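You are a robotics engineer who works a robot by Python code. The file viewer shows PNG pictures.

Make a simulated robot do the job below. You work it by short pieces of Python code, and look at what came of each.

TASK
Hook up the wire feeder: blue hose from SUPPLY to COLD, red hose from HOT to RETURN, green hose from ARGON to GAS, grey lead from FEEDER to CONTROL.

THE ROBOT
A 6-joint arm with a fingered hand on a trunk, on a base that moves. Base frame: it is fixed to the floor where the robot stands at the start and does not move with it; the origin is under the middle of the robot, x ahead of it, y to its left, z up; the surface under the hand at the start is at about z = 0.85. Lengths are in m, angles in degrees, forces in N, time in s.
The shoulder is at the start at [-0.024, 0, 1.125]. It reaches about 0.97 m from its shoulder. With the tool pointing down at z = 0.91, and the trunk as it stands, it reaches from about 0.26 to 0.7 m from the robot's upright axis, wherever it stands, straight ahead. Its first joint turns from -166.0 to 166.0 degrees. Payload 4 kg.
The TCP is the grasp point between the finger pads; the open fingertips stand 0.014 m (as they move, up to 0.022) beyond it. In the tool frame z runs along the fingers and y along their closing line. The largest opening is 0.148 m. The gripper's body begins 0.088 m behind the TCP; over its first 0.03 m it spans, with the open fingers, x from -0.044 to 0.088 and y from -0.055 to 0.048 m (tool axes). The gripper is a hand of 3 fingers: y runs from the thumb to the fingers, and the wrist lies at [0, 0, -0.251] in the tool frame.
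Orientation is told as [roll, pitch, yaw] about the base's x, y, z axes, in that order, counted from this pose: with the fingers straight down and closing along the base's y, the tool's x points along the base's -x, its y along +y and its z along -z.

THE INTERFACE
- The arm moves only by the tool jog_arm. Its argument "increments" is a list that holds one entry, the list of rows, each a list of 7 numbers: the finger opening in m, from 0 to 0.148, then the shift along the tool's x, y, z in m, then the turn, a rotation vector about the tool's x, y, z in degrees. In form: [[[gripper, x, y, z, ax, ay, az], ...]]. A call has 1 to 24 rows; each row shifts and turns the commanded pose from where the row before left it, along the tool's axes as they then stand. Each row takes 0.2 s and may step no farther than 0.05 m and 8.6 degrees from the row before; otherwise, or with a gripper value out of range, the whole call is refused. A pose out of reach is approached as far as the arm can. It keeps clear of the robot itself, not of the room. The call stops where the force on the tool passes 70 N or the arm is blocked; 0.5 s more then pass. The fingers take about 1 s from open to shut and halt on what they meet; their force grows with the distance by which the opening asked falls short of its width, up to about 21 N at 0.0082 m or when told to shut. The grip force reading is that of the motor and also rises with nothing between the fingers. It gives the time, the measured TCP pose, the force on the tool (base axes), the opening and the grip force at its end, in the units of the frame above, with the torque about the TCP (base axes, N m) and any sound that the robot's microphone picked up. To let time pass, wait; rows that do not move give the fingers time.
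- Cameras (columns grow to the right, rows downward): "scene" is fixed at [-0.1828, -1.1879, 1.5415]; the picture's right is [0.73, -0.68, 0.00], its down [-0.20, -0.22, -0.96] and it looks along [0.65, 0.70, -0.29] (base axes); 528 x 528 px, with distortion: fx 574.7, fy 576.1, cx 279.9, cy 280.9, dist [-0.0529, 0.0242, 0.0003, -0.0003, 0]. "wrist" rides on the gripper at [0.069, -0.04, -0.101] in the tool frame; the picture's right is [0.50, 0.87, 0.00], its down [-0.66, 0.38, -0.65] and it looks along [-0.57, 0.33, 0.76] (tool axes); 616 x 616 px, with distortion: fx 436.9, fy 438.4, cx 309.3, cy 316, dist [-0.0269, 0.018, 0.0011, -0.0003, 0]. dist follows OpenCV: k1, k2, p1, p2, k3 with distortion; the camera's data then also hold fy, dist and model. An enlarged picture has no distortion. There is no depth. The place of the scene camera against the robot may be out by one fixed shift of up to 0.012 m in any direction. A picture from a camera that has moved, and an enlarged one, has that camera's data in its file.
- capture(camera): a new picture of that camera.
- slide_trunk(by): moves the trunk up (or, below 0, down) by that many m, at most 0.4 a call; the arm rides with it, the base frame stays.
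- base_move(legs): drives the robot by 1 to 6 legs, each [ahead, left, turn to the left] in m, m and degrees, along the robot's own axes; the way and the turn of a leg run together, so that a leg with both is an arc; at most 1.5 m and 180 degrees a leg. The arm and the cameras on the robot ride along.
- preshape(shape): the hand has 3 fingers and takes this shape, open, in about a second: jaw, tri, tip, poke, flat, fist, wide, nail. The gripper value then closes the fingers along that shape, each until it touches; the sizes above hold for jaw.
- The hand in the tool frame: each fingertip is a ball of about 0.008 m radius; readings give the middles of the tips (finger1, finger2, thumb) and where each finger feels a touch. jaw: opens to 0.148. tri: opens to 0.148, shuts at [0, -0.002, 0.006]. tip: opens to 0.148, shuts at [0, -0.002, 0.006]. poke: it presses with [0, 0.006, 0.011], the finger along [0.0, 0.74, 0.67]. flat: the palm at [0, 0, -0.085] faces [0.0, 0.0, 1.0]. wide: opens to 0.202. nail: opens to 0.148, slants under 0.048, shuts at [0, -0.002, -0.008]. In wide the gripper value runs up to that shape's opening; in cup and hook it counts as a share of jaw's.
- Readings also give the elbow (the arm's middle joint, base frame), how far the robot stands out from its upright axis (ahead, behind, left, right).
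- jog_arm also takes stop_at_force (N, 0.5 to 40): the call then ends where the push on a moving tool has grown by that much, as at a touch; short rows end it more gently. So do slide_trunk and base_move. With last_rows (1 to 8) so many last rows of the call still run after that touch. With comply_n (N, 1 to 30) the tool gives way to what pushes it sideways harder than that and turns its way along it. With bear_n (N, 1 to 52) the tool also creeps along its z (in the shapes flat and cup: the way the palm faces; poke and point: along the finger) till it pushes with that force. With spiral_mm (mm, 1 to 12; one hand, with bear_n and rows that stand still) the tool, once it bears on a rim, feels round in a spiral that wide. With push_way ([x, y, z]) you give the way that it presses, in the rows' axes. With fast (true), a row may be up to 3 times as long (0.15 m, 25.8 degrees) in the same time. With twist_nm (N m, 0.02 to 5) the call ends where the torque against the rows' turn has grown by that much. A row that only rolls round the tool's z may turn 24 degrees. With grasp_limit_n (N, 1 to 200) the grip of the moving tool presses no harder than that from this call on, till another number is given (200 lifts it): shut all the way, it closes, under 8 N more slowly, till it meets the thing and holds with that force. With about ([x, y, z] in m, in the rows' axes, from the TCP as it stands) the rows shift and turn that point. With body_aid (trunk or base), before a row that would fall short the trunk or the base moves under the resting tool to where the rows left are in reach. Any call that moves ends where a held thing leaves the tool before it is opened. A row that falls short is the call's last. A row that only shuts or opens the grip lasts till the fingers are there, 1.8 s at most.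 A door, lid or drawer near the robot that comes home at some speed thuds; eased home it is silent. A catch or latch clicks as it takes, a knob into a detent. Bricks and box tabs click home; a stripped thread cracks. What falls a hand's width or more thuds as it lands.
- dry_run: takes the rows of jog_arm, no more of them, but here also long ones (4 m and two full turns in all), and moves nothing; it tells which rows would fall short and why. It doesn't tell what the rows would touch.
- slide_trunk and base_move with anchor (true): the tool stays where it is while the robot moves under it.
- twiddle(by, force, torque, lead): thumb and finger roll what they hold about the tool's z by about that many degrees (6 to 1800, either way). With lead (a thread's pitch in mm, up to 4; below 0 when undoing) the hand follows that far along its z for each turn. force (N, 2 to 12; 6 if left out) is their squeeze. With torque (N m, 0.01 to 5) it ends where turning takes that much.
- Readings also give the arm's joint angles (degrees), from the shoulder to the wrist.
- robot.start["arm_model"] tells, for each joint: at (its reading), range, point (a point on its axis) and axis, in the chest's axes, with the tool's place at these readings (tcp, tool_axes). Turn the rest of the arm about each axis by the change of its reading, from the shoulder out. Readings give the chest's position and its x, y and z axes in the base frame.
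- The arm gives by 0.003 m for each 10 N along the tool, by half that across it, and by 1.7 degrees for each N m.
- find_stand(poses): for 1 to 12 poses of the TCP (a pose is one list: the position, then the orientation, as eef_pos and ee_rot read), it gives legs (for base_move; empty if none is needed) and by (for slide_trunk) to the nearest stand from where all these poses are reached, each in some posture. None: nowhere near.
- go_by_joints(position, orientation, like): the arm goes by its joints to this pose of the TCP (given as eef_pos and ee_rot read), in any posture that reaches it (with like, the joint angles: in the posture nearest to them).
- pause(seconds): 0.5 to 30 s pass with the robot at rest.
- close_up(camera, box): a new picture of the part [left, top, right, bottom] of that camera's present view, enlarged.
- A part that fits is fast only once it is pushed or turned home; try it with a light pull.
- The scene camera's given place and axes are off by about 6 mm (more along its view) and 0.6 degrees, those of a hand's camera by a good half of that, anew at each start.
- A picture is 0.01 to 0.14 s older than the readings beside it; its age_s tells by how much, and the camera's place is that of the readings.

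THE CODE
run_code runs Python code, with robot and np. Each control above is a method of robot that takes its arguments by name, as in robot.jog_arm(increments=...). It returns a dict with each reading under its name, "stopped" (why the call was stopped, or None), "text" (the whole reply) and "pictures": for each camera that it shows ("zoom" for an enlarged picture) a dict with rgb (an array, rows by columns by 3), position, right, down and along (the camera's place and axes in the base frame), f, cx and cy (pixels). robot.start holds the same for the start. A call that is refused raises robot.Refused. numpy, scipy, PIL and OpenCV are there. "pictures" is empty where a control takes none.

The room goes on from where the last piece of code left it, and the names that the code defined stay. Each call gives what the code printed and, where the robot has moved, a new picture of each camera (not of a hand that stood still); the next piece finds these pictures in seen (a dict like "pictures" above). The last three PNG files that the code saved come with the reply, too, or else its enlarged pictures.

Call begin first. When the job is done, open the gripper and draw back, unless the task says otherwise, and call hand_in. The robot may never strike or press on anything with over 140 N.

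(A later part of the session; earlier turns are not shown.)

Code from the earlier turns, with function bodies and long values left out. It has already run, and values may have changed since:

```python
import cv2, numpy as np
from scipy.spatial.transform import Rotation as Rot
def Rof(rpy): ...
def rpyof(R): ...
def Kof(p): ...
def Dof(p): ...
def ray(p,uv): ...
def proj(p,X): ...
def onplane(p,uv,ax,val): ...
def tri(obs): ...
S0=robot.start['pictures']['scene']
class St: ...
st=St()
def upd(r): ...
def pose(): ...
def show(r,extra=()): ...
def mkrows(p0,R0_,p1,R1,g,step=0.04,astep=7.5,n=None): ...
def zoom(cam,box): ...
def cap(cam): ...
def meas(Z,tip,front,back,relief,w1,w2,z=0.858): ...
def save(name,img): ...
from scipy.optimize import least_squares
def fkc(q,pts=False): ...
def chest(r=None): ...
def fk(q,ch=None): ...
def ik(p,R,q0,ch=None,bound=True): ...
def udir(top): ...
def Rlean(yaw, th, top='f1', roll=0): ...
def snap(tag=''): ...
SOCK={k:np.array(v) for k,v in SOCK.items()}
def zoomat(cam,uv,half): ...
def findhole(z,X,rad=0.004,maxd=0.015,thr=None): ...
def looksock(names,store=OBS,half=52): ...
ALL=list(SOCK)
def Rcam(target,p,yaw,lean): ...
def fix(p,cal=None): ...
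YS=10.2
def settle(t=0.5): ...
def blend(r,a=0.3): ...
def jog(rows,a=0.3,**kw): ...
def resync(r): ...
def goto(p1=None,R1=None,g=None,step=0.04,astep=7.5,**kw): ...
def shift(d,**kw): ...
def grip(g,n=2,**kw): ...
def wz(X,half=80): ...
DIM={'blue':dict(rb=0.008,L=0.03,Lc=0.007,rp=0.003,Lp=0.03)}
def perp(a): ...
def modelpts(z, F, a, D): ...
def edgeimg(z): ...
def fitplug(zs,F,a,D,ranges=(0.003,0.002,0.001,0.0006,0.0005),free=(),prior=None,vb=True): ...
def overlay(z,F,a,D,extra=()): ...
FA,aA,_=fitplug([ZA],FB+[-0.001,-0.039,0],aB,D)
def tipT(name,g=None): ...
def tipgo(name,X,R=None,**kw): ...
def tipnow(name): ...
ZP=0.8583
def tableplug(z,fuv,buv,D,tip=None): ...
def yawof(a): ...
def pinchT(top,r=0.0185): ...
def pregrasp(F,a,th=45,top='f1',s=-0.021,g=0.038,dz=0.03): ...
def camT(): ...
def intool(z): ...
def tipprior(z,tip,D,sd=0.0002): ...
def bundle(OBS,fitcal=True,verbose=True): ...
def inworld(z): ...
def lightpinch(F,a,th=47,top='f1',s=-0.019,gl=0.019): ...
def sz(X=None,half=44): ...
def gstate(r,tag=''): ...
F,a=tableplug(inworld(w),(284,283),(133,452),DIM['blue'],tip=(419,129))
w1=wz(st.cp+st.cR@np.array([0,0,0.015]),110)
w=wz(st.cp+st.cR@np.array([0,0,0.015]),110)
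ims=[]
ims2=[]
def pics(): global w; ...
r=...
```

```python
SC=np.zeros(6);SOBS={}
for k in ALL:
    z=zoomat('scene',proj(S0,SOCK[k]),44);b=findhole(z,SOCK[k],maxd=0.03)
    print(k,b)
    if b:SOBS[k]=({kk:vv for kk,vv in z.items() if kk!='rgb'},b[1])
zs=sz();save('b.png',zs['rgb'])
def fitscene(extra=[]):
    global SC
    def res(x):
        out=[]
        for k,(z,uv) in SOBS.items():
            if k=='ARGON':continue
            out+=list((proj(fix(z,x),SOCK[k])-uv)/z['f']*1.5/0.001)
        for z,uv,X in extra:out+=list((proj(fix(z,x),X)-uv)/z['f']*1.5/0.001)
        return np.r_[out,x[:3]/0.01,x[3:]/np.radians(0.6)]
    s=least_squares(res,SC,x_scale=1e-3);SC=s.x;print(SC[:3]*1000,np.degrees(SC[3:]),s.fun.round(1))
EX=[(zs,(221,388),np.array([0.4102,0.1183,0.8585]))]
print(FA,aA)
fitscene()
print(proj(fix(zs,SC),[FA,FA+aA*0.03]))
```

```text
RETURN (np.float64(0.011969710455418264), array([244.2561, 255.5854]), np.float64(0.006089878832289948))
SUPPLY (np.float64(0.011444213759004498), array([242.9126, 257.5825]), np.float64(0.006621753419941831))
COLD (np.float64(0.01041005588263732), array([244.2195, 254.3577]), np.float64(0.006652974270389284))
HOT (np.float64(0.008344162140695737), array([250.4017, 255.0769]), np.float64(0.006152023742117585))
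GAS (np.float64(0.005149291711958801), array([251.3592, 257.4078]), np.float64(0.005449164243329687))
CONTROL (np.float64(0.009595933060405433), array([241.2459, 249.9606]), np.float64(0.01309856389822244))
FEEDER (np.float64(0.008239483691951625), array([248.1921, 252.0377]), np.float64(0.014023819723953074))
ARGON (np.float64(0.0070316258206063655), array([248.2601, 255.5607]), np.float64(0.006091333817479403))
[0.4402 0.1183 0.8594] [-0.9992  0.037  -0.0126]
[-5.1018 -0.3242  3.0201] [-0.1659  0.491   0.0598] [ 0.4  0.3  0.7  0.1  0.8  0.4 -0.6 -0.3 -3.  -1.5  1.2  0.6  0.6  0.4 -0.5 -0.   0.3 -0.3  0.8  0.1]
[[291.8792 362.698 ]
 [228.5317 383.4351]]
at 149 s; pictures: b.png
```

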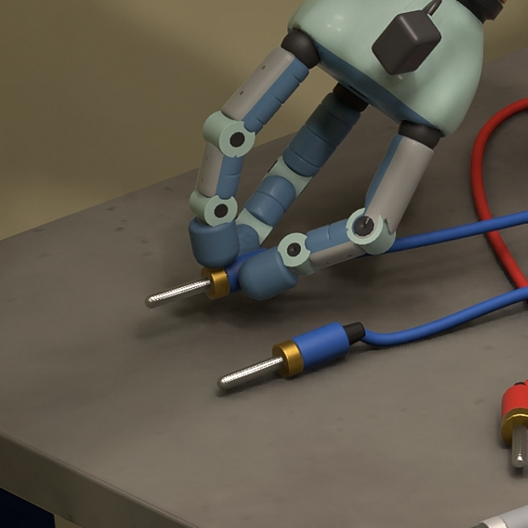

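```python
wf=dict(cap('wrist'));wf['tp'],wf['tR']=st.cp.copy(),st.cR.copy();wf=inworld(wf)
FA,aA=tableplug(wf,(145,68),(60,137),DIM['blue'],tip=(211,12))
EX=[(zs,(219.5,387),FA+aA*0.03),(zs,(282,361.5),FA)]
fitscene(EX)
def handfit(w,zs,wtip,stip,D,sfront=None,F0=None,a0=None,s=-0.019,th=50,ssd=0.0006):
    wi=inworld(w);zc=fix(zs,SC);u=udir(st.top)
    t=np.array(st.r['fingertips']);low=[i for i,n in enumerate(['f1','f2','thumb']) if n!=st.top];pc=st.cp+st.cR@t[low].mean(0)
    if a0 is None:
        T0=tri([(wi,wtip),(zc,stip)])[0] if stip is not None else None
        a0=st.cR@(u*np.cos(np.radians(th))+np.array([0,0,1.])*np.sin(np.radians(th)));F0=pc-a0*s
    def pr(F,a):
        T=F+a*D['Lp'];out=list((proj(wi,T)-wtip)/wi['f']*((T-wi['position'])@wi['along'])/0.0002)
        if stip is not None: out+=list((proj(zc,T)-stip)/zc['f']*1.5/ssd)
        if sfront is not None: out+=list((proj(zc,F)-sfront)/zc['f']*1.5/ssd)
        out+=list(np.cross(pc-F,a)/0.0012)
        return out
    e1,e2=perp(a0)
    def un(x):a=a0+x[3]*e1*30+x[4]*e2*30;return F0+x[:3],a/np.linalg.norm(a)
    so=least_squares(lambda x:np.r_[pr(*un(x)),x/0.01],np.zeros(5),x_scale=1e-3);F,a=un(so.x)
    print('points only: F',F,'yaw %.1f pitch %.1f'%(yawof(a),np.degrees(np.arcsin(a[2]))),so.fun.round(1))
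    F,a,_=fitplug([wi],F,a,D,ranges=(0.0015,0.001,0.0006,0.0005),prior=pr)
    st.Ft=st.cR.T@(F-st.cp);st.at=st.cR.T@a;l=np.cross([0,0,1.],u)
    print('tool: F(u,l,z)',np.array([st.Ft@u,st.Ft@l,st.Ft[2]])*1000,'lean %.1f side %.1f'%(np.degrees(np.arctan2(st.at[2],st.at@u)),np.degrees(np.arcsin(st.at@l))),'pinch s %.1f'%((pc-F)@a*1000),'res',np.round(pr(F,a),1))
    save('a.png',overlay(wi,F,a,D));save('b.png',overlay(zc,F,a,D))
    return F,a
F,a=handfit(w,zs,(465,151),(146,302),DIM['blue'],sfront=(210,284))
```

```text
F [0.4367 0.1162 0.8578] yaw 178.8 pitch 0.8 inl 45/70 {}
[-2.6852  9.023   6.4965] [ 0.1486  0.3874 -0.1715] [ 0.2 -0.   0.4 -0.1  0.6  0.2 -0.8 -0.4 -3.2 -1.6  1.1  0.7  0.9  0.7  0.1 -1.1  0.6  1.7 -0.3  0.9  0.6  0.2  0.6 -0.3]
points only: F [0.438  0.1862 0.8736] yaw 178.8 pitch -3.1 [ 0.7  0.1  1.4  1.8 -0.  -0.8 -0.  -0.9  0.3  0.1 -0.  -0.1 -0.   0. ]
F [0.4381 0.1866 0.873 ] yaw 179.8 pitch -2.4 inl 32/42 {}
tool: F(u,l,z) [ 1.7755  1.1028 20.1082] lean 49.4 side -1.1 pinch s -17.7 res [-0.4 -0.4  1.5  2.2 -0.2 -0.2  0.  -1.6 -0.3]
at 149 s; pictures: a.png, b.png
```

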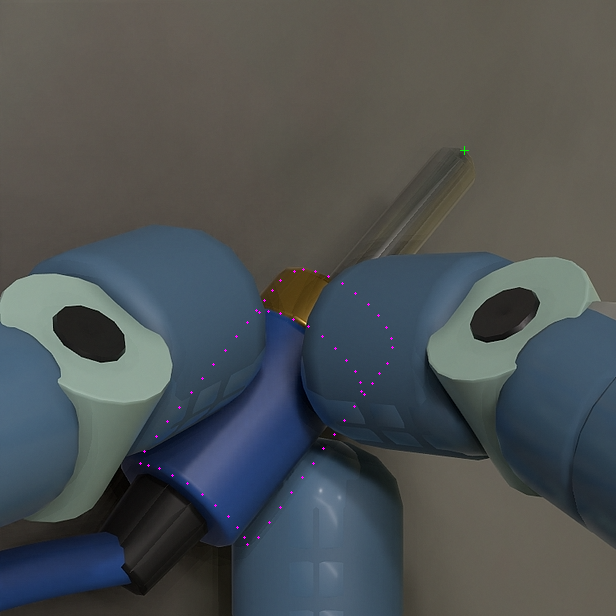

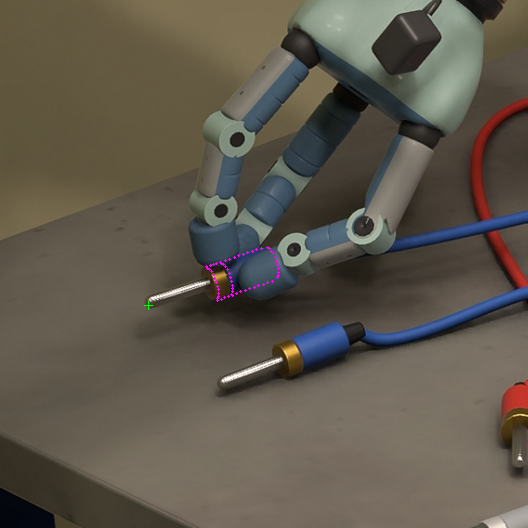

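```python
def rowsthru(poses,g,step=0.04,astep=7.5):
    rows=[];p,R=st.cp,st.cR
    for p1,R1 in poses:
        rows+=mkrows(p,R,np.array(p1,float),R1,g,step,astep);p,R=np.array(p1,float),R1
    return rows
def jpath(p1,R1,seed=None,step=0.02,astep=6,vb=True):
    q0=np.array(st.r['joint angles'],float);q0,_=ik(st.cp,st.cR,q0)
    q1,e=ik(np.array(p1,float),R1,q0 if seed is None else seed)
    pa,Ra,_=fk(q0);pb,Rb,_=fk(q1)
    n=int(np.ceil(max(np.linalg.norm(pb-pa)/step,np.degrees(Rot.from_matrix(Ra.T@Rb).magnitude())/astep,np.abs(q1-q0).max()/(astep*1.3),1)))
    da=Rot.from_matrix(st.cR@Ra.T).as_rotvec();db=Rot.from_matrix(R1@Rb.T).as_rotvec()
    out=[];dev=0
    for t in np.linspace(0,1,n+1)[1:]:
        p,R,_=fk(q0+t*(q1-q0));R=Rot.from_rotvec(da*(1-t)+db*t).as_matrix()@R
        pl=st.cp+(np.array(p1)-st.cp)*t;dev=max(dev,np.linalg.norm(p-pl))
        out.append((pl,R))
    if vb:print('q',q0,'->',q1,'err',e,'dev %.3f'%dev,'n',n)
    assert e<5,'unreachable'
    return out
def jgo(p1,R1,seed=None,step=0.02,astep=6,g=None,**kw):
    return jog(rowsthru(jpath(p1,R1,seed,step,astep),st.g if g is None else g),**kw)
def held(r): return (not r['stopped']) and r.get('touch') is not None and sum(x is not None for x in r['touch'])>=2
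r=goto([0.465,0.18,0.92],Rlean(180,40),step=0.01,astep=4);gstate(r)
if held(r): r=goto([0.49,0.17,0.925],Rlean(125,25),step=0.01,astep=5);gstate(r)
if held(r): r=goto([0.53,0.16,0.925],Rlean(70,18),step=0.01,astep=5);gstate(r)
print(r['joint angles'])
save('b.png',sz(half=80)['rgb'])
```

```text
t150.4 gap 0.0133 F 4.6 tips(u,l,z) [[7.4, -1.3, 4.8], [-7.1, 14.7, 4.9], [-6.8, -13.4, 5.7]] touch [[-3.3, 2.3, 6.4], [-1.2, -7.1, 1.3], [-1.7, 7.2, 0.7]] ft [0.2, 0.3, -1.2] 
 t153.2 gap 0.0136 F 3.9 tips(u,l,z) [[7.4, -1.3, 4.8], [-7.3, 14.0, 5.7], [-7.7, -12.9, 5.8]] touch [[-3.5, 1.3, 6.9], [-1.2, -5.2, 0.1], [-0.3, 5.9, 0.3]] ft [-0.5, -0.1, 0.4] 
STOPPED stopped in row 7: the held thing left the tool; the commanded pose is now the measured one
 t155.1 gap 0.0019 F 0.1 tips(u,l,z) [[6.2, 0.6, 5.6], [-5.6, 10.4, 5.6], [-5.8, -9.1, 5.9]] touch [None, None, None] ft [0.0, -0.3, -0.4] stopped in row 7: the held thing left the tool; the commanded pose is now the measured one
[-10.1, 28.0, 0.0, 106.9, 31.0, 42.7, -53.4]
at 156 s; pictures: scene, wrist, b.png
```

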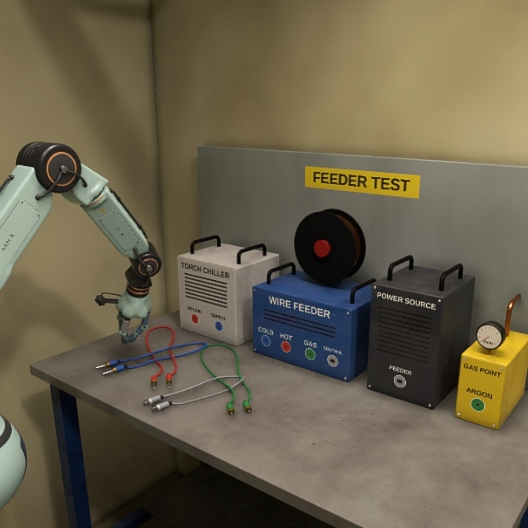

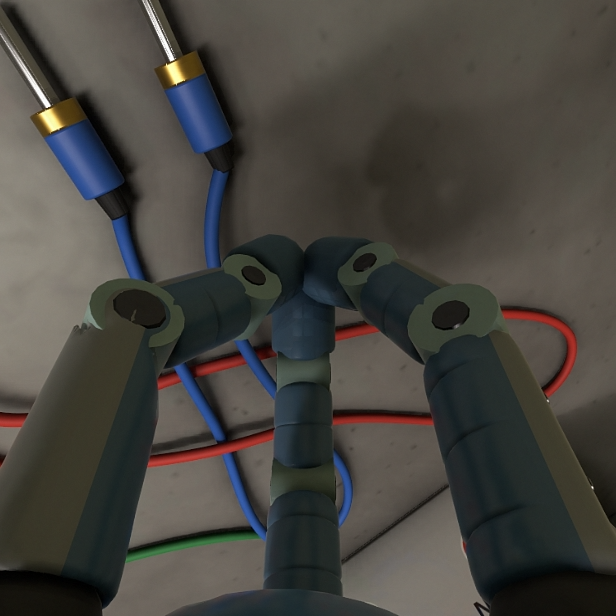

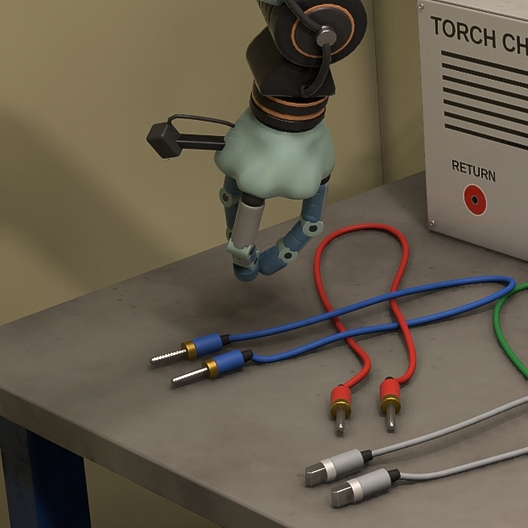

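```python
print(r['text'][-400:])
r=grip(0.148,2,grasp_limit_n=200)
r=goto([0.47,0.16,0.96],Rlean(150,25));r=goto([0.46,0.14,0.95],Rlean(180,40))
w=wz([0.45,0.135,0.858],120)
```

```text
joints allow a turn about the tool's z of: [220.0, -120.0]
trunk travel left (down, up): [-0.275, 0.042]
robot x, y, heading: [0.0726, -0.0111, -0.2]
stands out: [0.513, 0.278, 0.343, 0.26]
chest position: [0.0151, -0.0095, 1.1299]
chest axes: [[0.9912, 0.0, -0.1323], [0.0, 1.0, 0.0], [0.1323, 0.0, 0.9912]]
stopped in row 7: the held thing left the tool; the commanded pose is now the measured one
at 161 s; pictures: scene, wrist, 294_zoom.png
```

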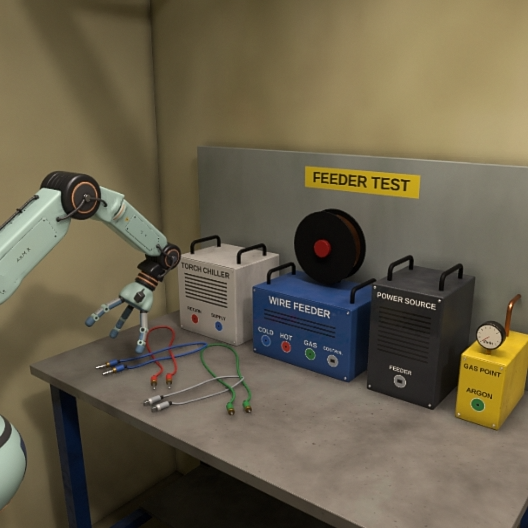

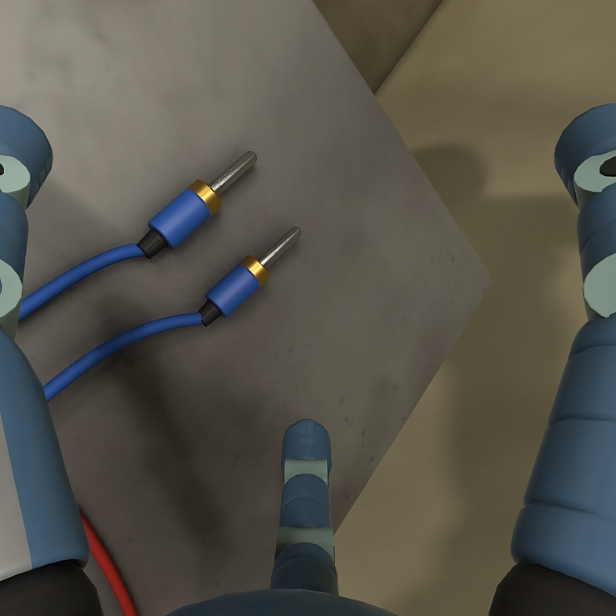

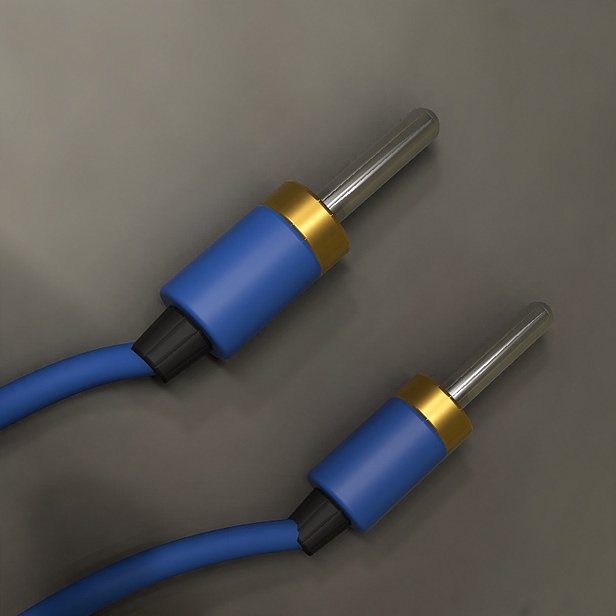

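```python
wi=inworld(w)
FB,aB=tableplug(wi,(447,401),(334,506),DIM['blue'],tip=(548,305))
FA,aA=tableplug(wi,(321,215),(193,328),DIM['blue'],tip=(434,112))
def nudge(X,d,yaw,name='f1'):
    R=Rlean(yaw,-15,name)
    if st.g<0.14:grip(0.148,3)
    tipgo(name,[X[0],X[1],max(0.93,tipnow(name)[2]-0.02)],R);tipgo(name,[X[0],X[1],0.88])
    r=tipgo(name,[X[0],X[1],0.8605],step=0.004,stop_at_force=3)
    if r['stopped']:print('early touch',tipnow(name));shift([0,0,0.002])
    d=np.array([d[0],d[1],0]);r=shift(d,step=0.004);show(r)
    shift(-d/np.linalg.norm(d)*0.004);shift([0,0,0.05],step=0.02)
X=(FA+FB)/2-aB*0.015
nudge(X,[0,0.036],180)
r=goto([0.46,0.17,0.96],Rlean(180,15),g=0.04);r=goto([0.465,0.19,0.895],Rlean(175,47))
w=wz(st.cp+st.cR@np.array([0,0,0.03]),130)
```

```text
F [0.4412 0.1668 0.8584] yaw 178.7 pitch 2.2 inl 65/70 {}
F [0.4378 0.1233 0.8586] yaw 179.0 pitch 0.4 inl 63/70 {}
eef_pos=[0.5319, 0.1803, 0.8867] | ee_rot=[-7.8, -13.0, 30.7] | ft_force=[-0.2, 0.7, 0.5] | wrist_torque=[-0.02, -0.02, 0.03] | finger_gap=0.1473 | gripper_force=0.2 | stopped=None
at 173 s; pictures: scene, wrist, 305_zoom.png
```

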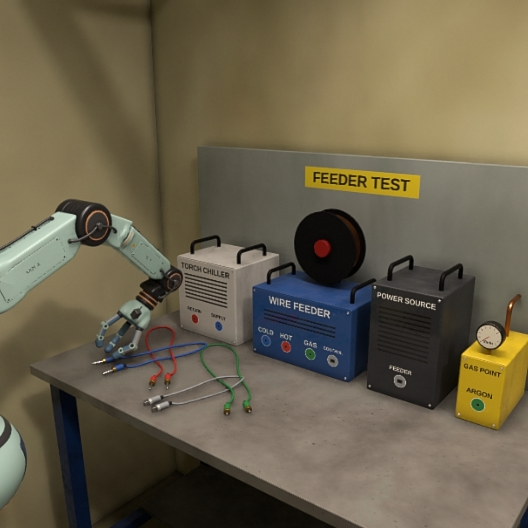

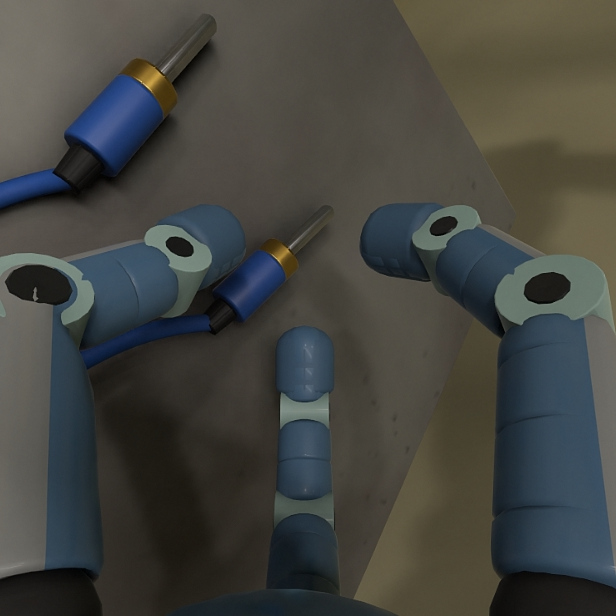

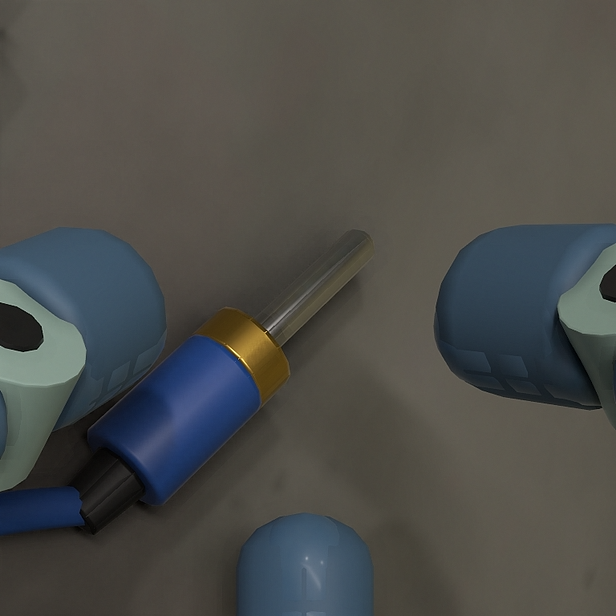

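```python
F,a=tableplug(inworld(w),(250,346),(128,460),DIM['blue'],tip=(365,235))
def pregrasp(F,a,th=45,top='f1',s=-0.021,g=0.038,dz=0.03,roll=1.5):
    st.top=top;R=Rlean(yawof(a),th,top,roll);P=F+a*s;P[2]=ZP
    st.gp=P-R@pinchT(top);st.gR=R;st.F,st.a=F,a
    return goto(st.gp+[0,0,dz],R,g=g)
def pinch(F,a,th=47,s=-0.019,lim=3,top='f1',press=0.0025):
    r=pregrasp(F,a,th,top,s,g=0.036,dz=0.009)
    r=grip(0.027,2)
    r=shift([0,0,-0.011],step=0.0015,stop_at_force=2.5);gstate(r);print('touch at',(st.cp-st.gp)*1000)
    r=goto(st.cp+[0,0,-press],a=0);gstate(r)
    r=grip(0.0,1,grasp_limit_n=lim);r=settle();gstate(r)
    return r
r=pinch(F,a)
r=shift([0,0,0.008],step=0.004);gstate(r)
ims=[];ims2=[]
for lim in [5,8,12]:
    if not held(r):break
    r=grip(0.0,2,grasp_limit_n=lim)
    for k in range(3):
        if not held(r):break
        r=jog(rowsthru([(st.cp+[0.004,0,0],st.cR),(st.cp,st.cR)],0.0,step=0.002));gstate(r,lim)
    pics()
save('a.png',np.hstack(ims));save('b.png',np.hstack(ims2))
```

```text
F [0.4438 0.1984 0.8552] yaw 171.1 pitch 2.3 inl 59/69 {}
STOPPED stopped in row 7: the force on the tool changed by as much as was asked; the commanded pose now lies on the row's line, as far along as the tool got
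 t176.2 gap 0.0265 F 0.1 tips(u,l,z) [[20.4, 0.3, 5.8], [-10.2, 16.9, 5.9], [-11.0, -18.0, 6.5]] touch [None, [-6.0, 3.4, 6.1], None] ft [0.7, -0.9, 0.7] stopped in row 7: the force on the tool changed by as much as was asked; the commanded pose now lies on the row's line, as far along as the tool got
touch at [-0.1602 -0.6851  1.8467]
 t176.7 gap 0.0269 F 0.1 tips(u,l,z) [[20.4, 0.3, 5.8], [-9.8, 18.7, 5.7], [-9.7, -16.9, 5.3]] touch [None, [-6.6, 2.1, 4.9], [-5.3, -0.5, 8.8]] ft [-0.3, -1.4, 6.3] 
 t177.9 gap 0.0133 F 2.8 tips(u,l,z) [[10.6, 0.7, 7.6], [-7.7, 16.5, 6.0], [-7.5, -14.2, 6.1]] touch [[-5.7, -0.3, 4.9], [-1.4, -6.6, -0.4], [-1.1, 7.5, 0.4]] ft [0.1, -0.5, 2.5] 
 t178.9 gap 0.0138 F 3.2 tips(u,l,z) [[9.5, 0.7, 5.6], [-7.9, 15.9, 6.5], [-7.6, -12.8, 6.2]] touch [[-2.8, -0.7, 7.2], [-0.7, -7.7, -0.8], [-1.1, 5.3, 0.3]] ft [0.2, 0.2, -1.3] 
5 t180.7 gap 0.0144 F 3.8 tips(u,l,z) [[9.5, 0.7, 5.6], [-7.9, 15.9, 6.5], [-6.9, -13.3, 4.9]] touch [[-2.6, 1.1, 8.6], [0.4, -5.7, -1.1], [-0.7, 6.6, 0.9]] ft [0.2, -0.4, -0.3] 
5 t182.1 gap 0.0145 F 3.9 tips(u,l,z) [[9.5, 0.7, 5.6], [-7.8, 14.8, 5.3], [-6.9, -13.3, 4.9]] touch [[-2.6, 0.7, 8.1], [-1.1, -4.9, 0.6], [-1.5, 6.0, 1.3]] ft [0.1, -0.2, -1.0] 
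5 t183.5 gap 0.0135 F 3.6 tips(u,l,z) [[8.4, 0.5, 5.6], [-7.1, 14.4, 5.7], [-6.9, -13.3, 4.9]] touch [[-4.2, -0.0, 5.6], [-1.7, -4.1, 0.4], [-1.3, 6.8, 0.8]] ft [0.0, 0.2, 0.0] 
8 t185.7 gap 0.014 F 5.1 tips(u,l,z) [[7.6, 0.4, 5.2], [-7.3, 14.4, 5.0], [-6.6, -12.7, 4.7]] touch [[-3.9, 0.3, 6.0], [-1.9, -5.8, 1.3], [-2.0, 6.2, 1.2]] ft [0.5, -0.2, -0.3] 
8 t186.9 gap 0.0142 F 6.0 tips(u,l,z) [[8.3, 0.5, 4.6], [-7.5, 14.7, 4.7], [-6.6, -12.7, 4.7]] touch [[-4.1, -0.2, 6.4], [-0.6, -6.0, 1.5], [-1.9, 6.1, 1.3]] ft [-0.1, 0.0, 0.4] 
8 t188.0 gap 0.0142 F 4.8 tips(u,l,z) [[7.0, 0.8, 5.3], [-7.6, 13.8, 5.3], [-8.4, -12.9, 4.7]] touch [[-4.9, 0.2, 4.3], [-1.0, -5.8, 0.6], [-0.6, 6.4, 1.6]] ft [0.1, -0.4, 0.1] 
12 t189.8 gap 0.0133 F 8.3 tips(u,l,z) [[6.4, -0.5, 4.3], [-7.1, 13.6, 5.3], [-7.5, -12.8, 5.3]] touch [[-3.5, 0.9, 6.7], [-1.8, -4.9, 0.7], [-0.6, 5.8, 0.9]] ft [-0.2, -0.6, -0.4] 
12 t191.0 gap 0.0136 F 8.7 tips(u,l,z) [[6.4, -0.5, 4.3], [-7.1, 13.6, 5.3], [-7.5, -12.8, 5.3]] touch [[-3.3, 1.2, 6.1], [-2.0, -5.7, 0.8], [-0.8, 5.8, -0.1]] ft [0.5, -0.1, 0.5] 
12 t192.1 gap 0.0136 F 8.5 tips(u,l,z) [[6.4, -0.5, 4.3], [-7.1, 13.6, 5.3], [-7.5, -12.8, 5.3]] touch [[-4.2, 1.6, 6.6], [-2.2, -4.8, 0.2], [-0.4, 6.1, 0.9]] ft [0.8, -0.1, -0.8]
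at 192 s; pictures: scene, wrist, a.png, b.png
```

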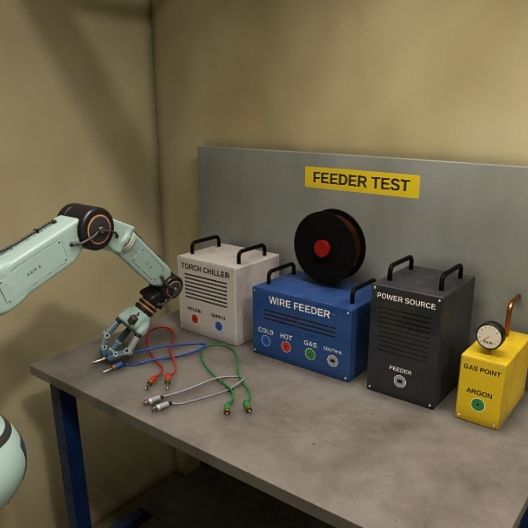

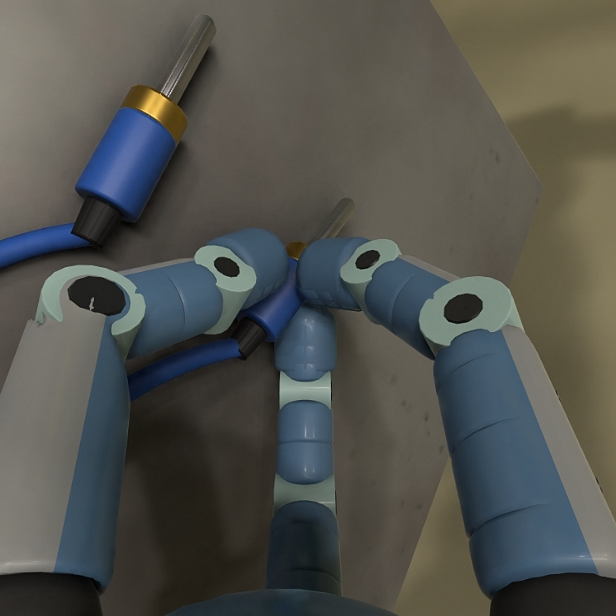

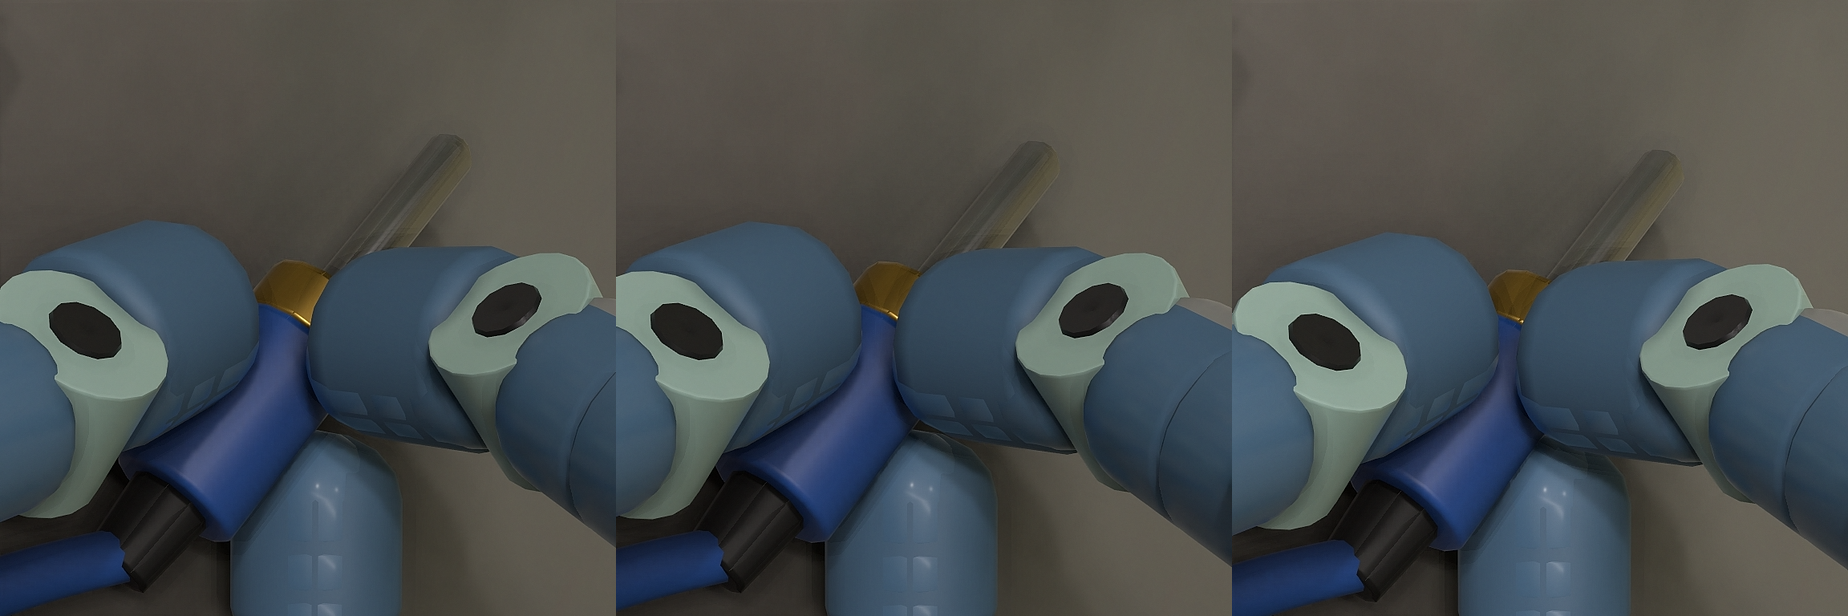

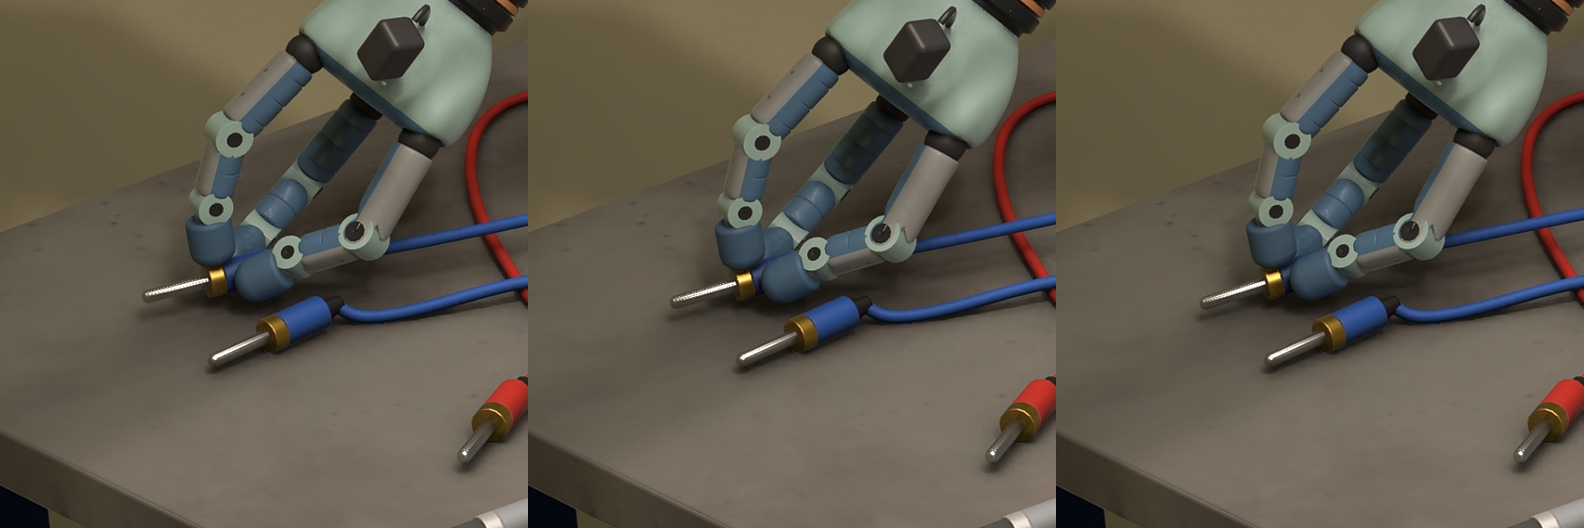

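```python
r=shift([0,0,0.035],step=0.005);gstate(r)
for k in range(4):
    if not held(r):break
    r=jog(rowsthru([(st.cp+[0.01,0,0],st.cR),(st.cp,st.cR)],0.0,step=0.002));gstate(r)
r=settle(4);gstate(r);print(r['wrist_torque'])
ims=[];ims2=[];pics()
save('a.png',ims[0]);save('b.png',zoom('scene',[80,280,280,440])['rgb'])
```

```text
t193.9 gap 0.0136 F 9.0 tips(u,l,z) [[6.4, -0.5, 4.3], [-7.1, 13.6, 5.3], [-7.5, -12.8, 5.3]] touch [[-3.9, 1.2, 6.1], [-2.3, -5.6, 0.9], [-0.8, 6.1, 0.4]] ft [0.1, 0.8, -0.2] 
 t196.2 gap 0.0136 F 8.7 tips(u,l,z) [[6.4, -0.5, 4.3], [-7.1, 13.6, 5.3], [-7.5, -12.8, 5.3]] touch [[-4.1, 1.5, 7.0], [-2.5, -5.5, 0.3], [-0.5, 5.9, 0.2]] ft [0.0, -1.0, -0.2] 
 t198.6 gap 0.0136 F 8.2 tips(u,l,z) [[6.4, -0.5, 4.3], [-7.1, 13.6, 5.3], [-7.5, -12.8, 5.3]] touch [[-3.9, 1.2, 6.7], [-1.6, -4.3, 0.5], [-0.7, 6.2, 0.4]] ft [-0.2, -0.2, -0.1] 
 t200.9 gap 0.0136 F 9.1 tips(u,l,z) [[6.4, -0.5, 4.3], [-7.1, 13.6, 5.3], [-7.5, -12.8, 5.3]] touch [[-4.1, 1.0, 7.3], [-1.9, -4.9, 0.3], [-1.3, 6.5, 0.6]] ft [-0.3, -0.1, -0.1] 
 t203.3 gap 0.0136 F 8.6 tips(u,l,z) [[6.4, -0.5, 4.3], [-7.1, 13.6, 5.3], [-7.5, -12.8, 5.3]] touch [[-3.6, 1.4, 7.1], [-1.9, -5.6, 0.2], [-1.1, 5.7, 1.1]] ft [-0.5, 0.0, 0.2] 
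 t207.3 gap 0.0136 F 8.4 tips(u,l,z) [[6.4, -0.5, 4.3], [-7.1, 13.6, 5.3], [-7.5, -12.8, 5.3]] touch [[-3.6, 0.8, 6.5], [-2.1, -5.0, 0.5], [-0.6, 6.2, 0.9]] ft [0.2, -0.4, -0.5] 
[0.03, -0.01, 0.01]
at 207 s; pictures: scene, wrist, a.png, b.png
```

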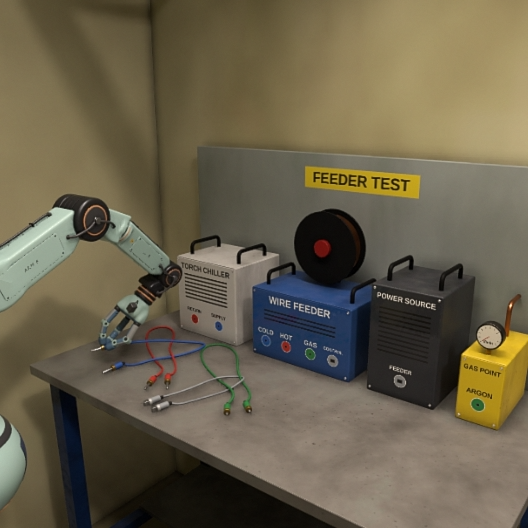

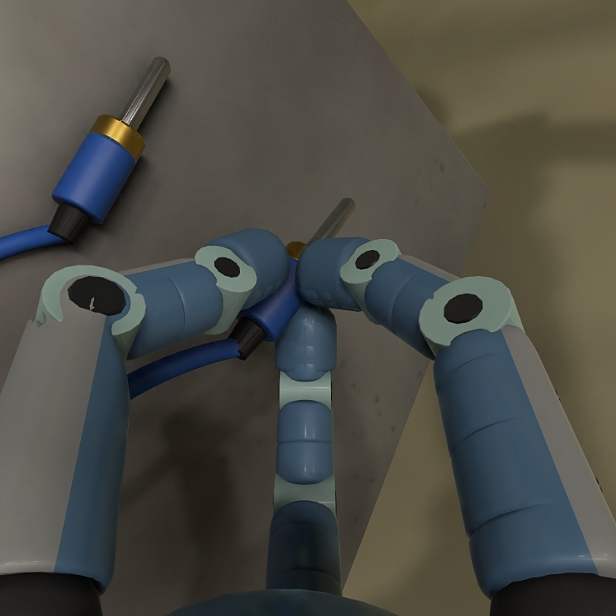

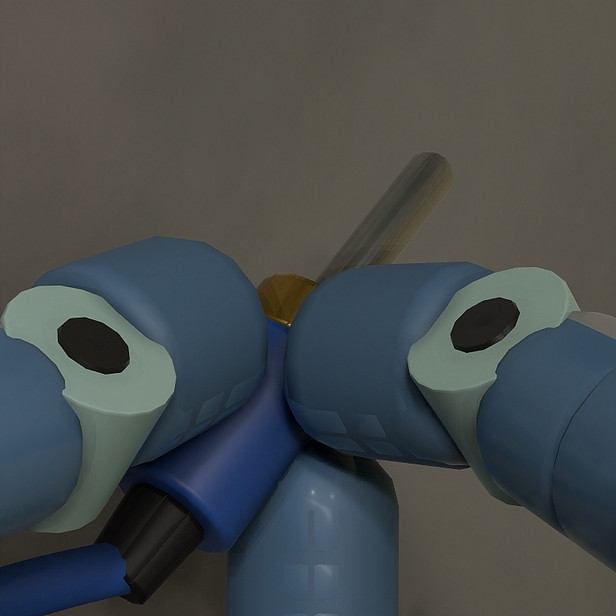

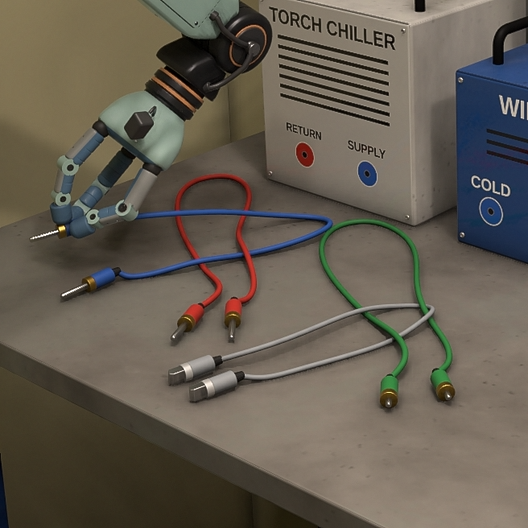

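```python
def over(box=[80,260,300,450]): return zoom('scene',box)['rgb']
ims=[]
for p,yaw,th in [([0.49,0.225,0.925],140,45),([0.56,0.24,0.93],100,42)]:
    r=jgo(p,Rlean(yaw,th),step=0.008,astep=3);gstate(r);ims.append(over())
    if not held(r):break
save('a.png',np.hstack(ims))
```

```text
q [-16.8  52.3   0.   72.3  15.9  92.3 -98.8] -> [-11.8  45.7   0.   81.9  33.1  78.4 -84.7] err 0.0 dev 0.004 n 11
 t209.9 gap 0.0136 F 8.8 tips(u,l,z) [[6.4, -0.5, 4.3], [-7.1, 13.6, 5.3], [-7.5, -12.8, 5.3]] touch [[-4.0, 1.0, 6.3], [-1.5, -4.9, 0.8], [-0.5, 6.4, 0.7]] ft [-0.9, -1.4, 0.3] 
q [-11.7  45.6   0.   82.   33.1  78.3 -84.7] -> [ -8.8  39.1   0.   93.1  52.6  55.4 -68.2] err 0.0 dev 0.008 n 14
 t213.1 gap 0.0141 F 8.7 tips(u,l,z) [[6.5, 0.2, 4.5], [-7.1, 13.6, 5.3], [-7.5, -12.8, 5.3]] touch [[-4.7, 0.2, 6.6], [-0.5, -5.5, 0.9], [-0.9, 6.7, 0.5]] ft [-0.5, -0.3, 0.0]
at 213 s; pictures: scene, wrist, a.png
```

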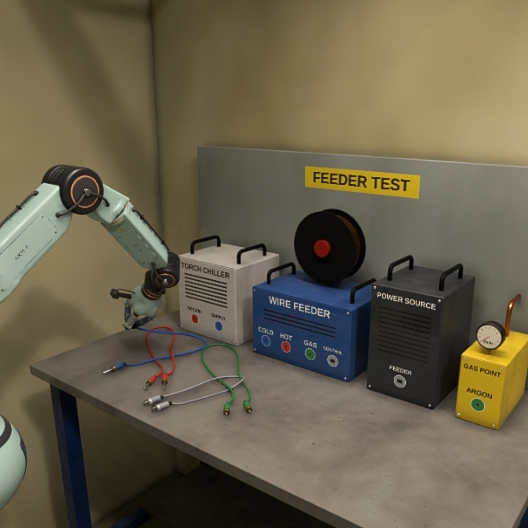

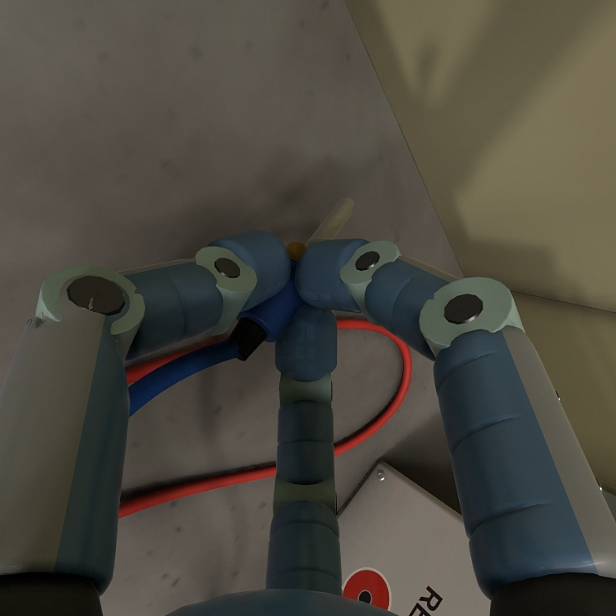

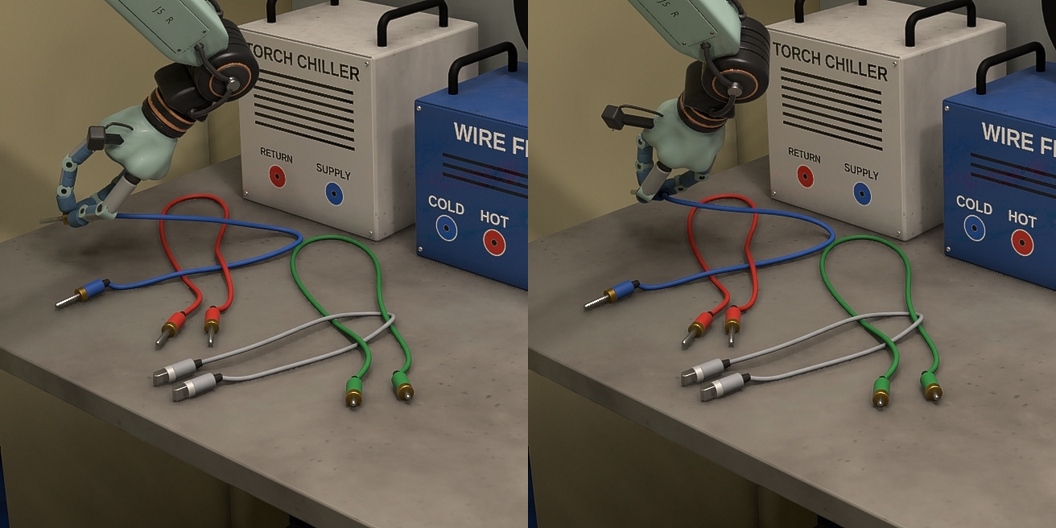

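```python
ims=[]
for p,yaw,th,seed in [([0.61,0.2,0.935],55,30,None),([0.64,0.14,0.935],14,22,[-14,25,0,105,0,15,45]),([0.668,0.088,0.915],YS,51,[-9,35,0,112,-5,-22,60])]:
    r=jgo(p,Rlean(yaw,th),seed,step=0.008,astep=3);gstate(r);print(r['joint angles']);ims.append(over())
    if not held(r):break
save('c.png',np.hstack(ims))
w=wz(st.cp+st.cR@np.array([0,0,0.035]),130);zs=sz(st.cp+[0.04,0,0])
save('a.png',w['rgb']);save('b.png',zs['rgb'])
```

```text
q [ -8.8  39.1   0.   93.1  52.6  55.3 -68.3] -> [-12.4  30.4   0.  103.6  50.5  24.  -27.3] err 0.0 dev 0.007 n 16
 t216.6 gap 0.0135 F 8.6 tips(u,l,z) [[6.5, 0.2, 4.5], [-7.2, 13.4, 4.2], [-7.5, -12.8, 5.3]] touch [[-5.6, -0.3, 7.8], [-1.2, -5.7, 1.3], [-0.9, 6.3, 0.4]] ft [0.8, 0.4, -0.4] 
[-12.6, 30.1, 0.0, 103.8, 50.5, 23.6, -27.0]
q [-12.4  30.3   0.  103.7  50.5  23.9 -27.2] -> [-14.4  30.5   0.  100.   -5.3  20.2  64.5] err 0.0 dev 0.012 n 24
STOPPED stopped in row 24: the held thing left the tool; the commanded pose is now the measured one
 t222.0 gap 0.0018 F 0.1 tips(u,l,z) [[6.3, -0.1, 6.2], [-5.8, 9.1, 6.1], [-4.9, -8.1, 6.5]] touch [None, None, None] ft [-0.6, -1.2, 0.1] stopped in row 24: the held thing left the tool; the commanded pose is now the measured one
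[-14.6, 30.4, 0.0, 99.9, -5.3, 20.4, 63.9]
at 222 s; pictures: scene, wrist, c.png, a.png, b.png
```

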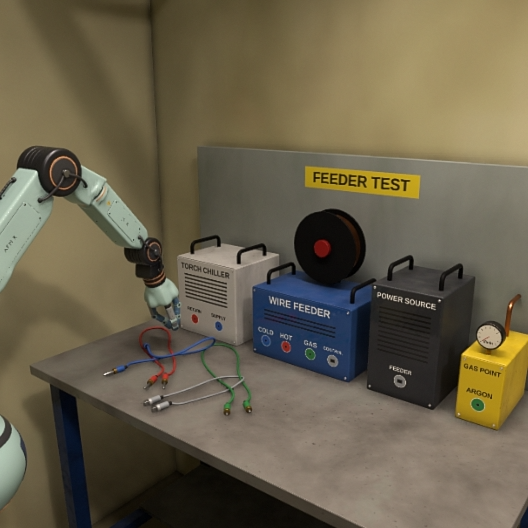

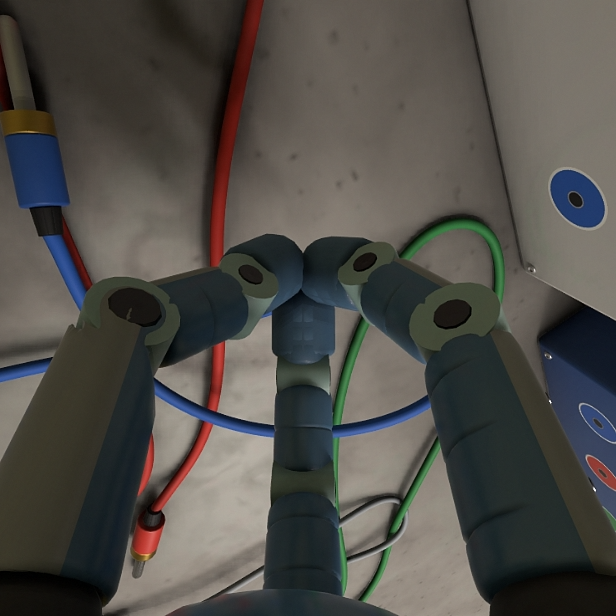

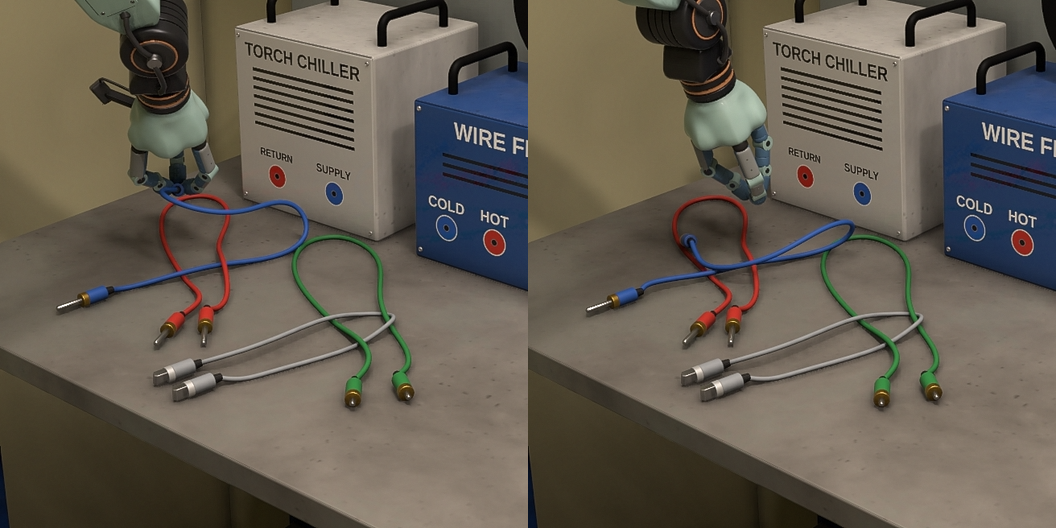

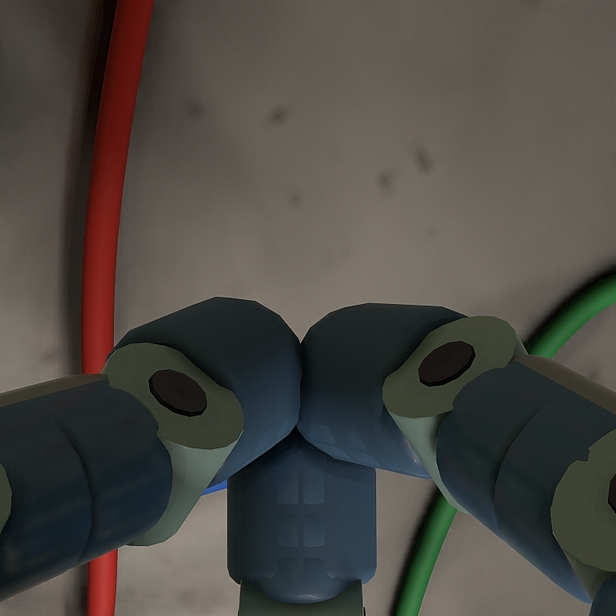

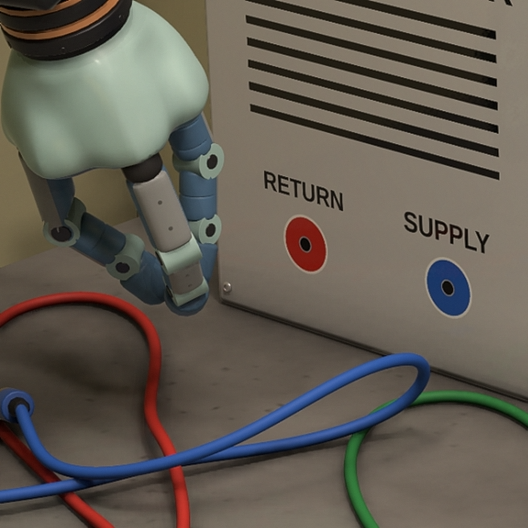

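```python
print(st.r['text'][-300:])
r=goto([0.58,0.14,1.02],Rlean(40,5),g=0.148,grasp_limit_n=200)
r=goto([0.50,0.12,1.06],Rof([0,12,-30]));show(r,['joint angles'])
w=wz([0.58,0.18,0.858],110)
```

```text
.042]
robot x, y, heading: [0.0725, -0.0112, -0.2]
stands out: [0.606, 0.278, 0.343, 0.26]
chest position: [0.015, -0.0095, 1.1299]
chest axes: [[0.9912, 0.0, -0.1322], [0.0, 1.0, 0.0], [0.1322, 0.0, 0.9912]]
stopped in row 24: the held thing left the tool; the commanded pose is now the measured one
eef_pos=[0.4999, 0.1187, 1.0596] | ee_rot=[0.1, 12.3, -30.0] | ft_force=[0.4, -0.2, -0.3] | wrist_torque=[0.01, 0.04, -0.03] | finger_gap=0.1479 | gripper_force=0.0 | stopped=None | joint angles=[-12.3, 17.8, 0.0, 95.4, 7.1, 68.7, -50.8]
at 226 s; pictures: scene, wrist, 363_zoom.png
```

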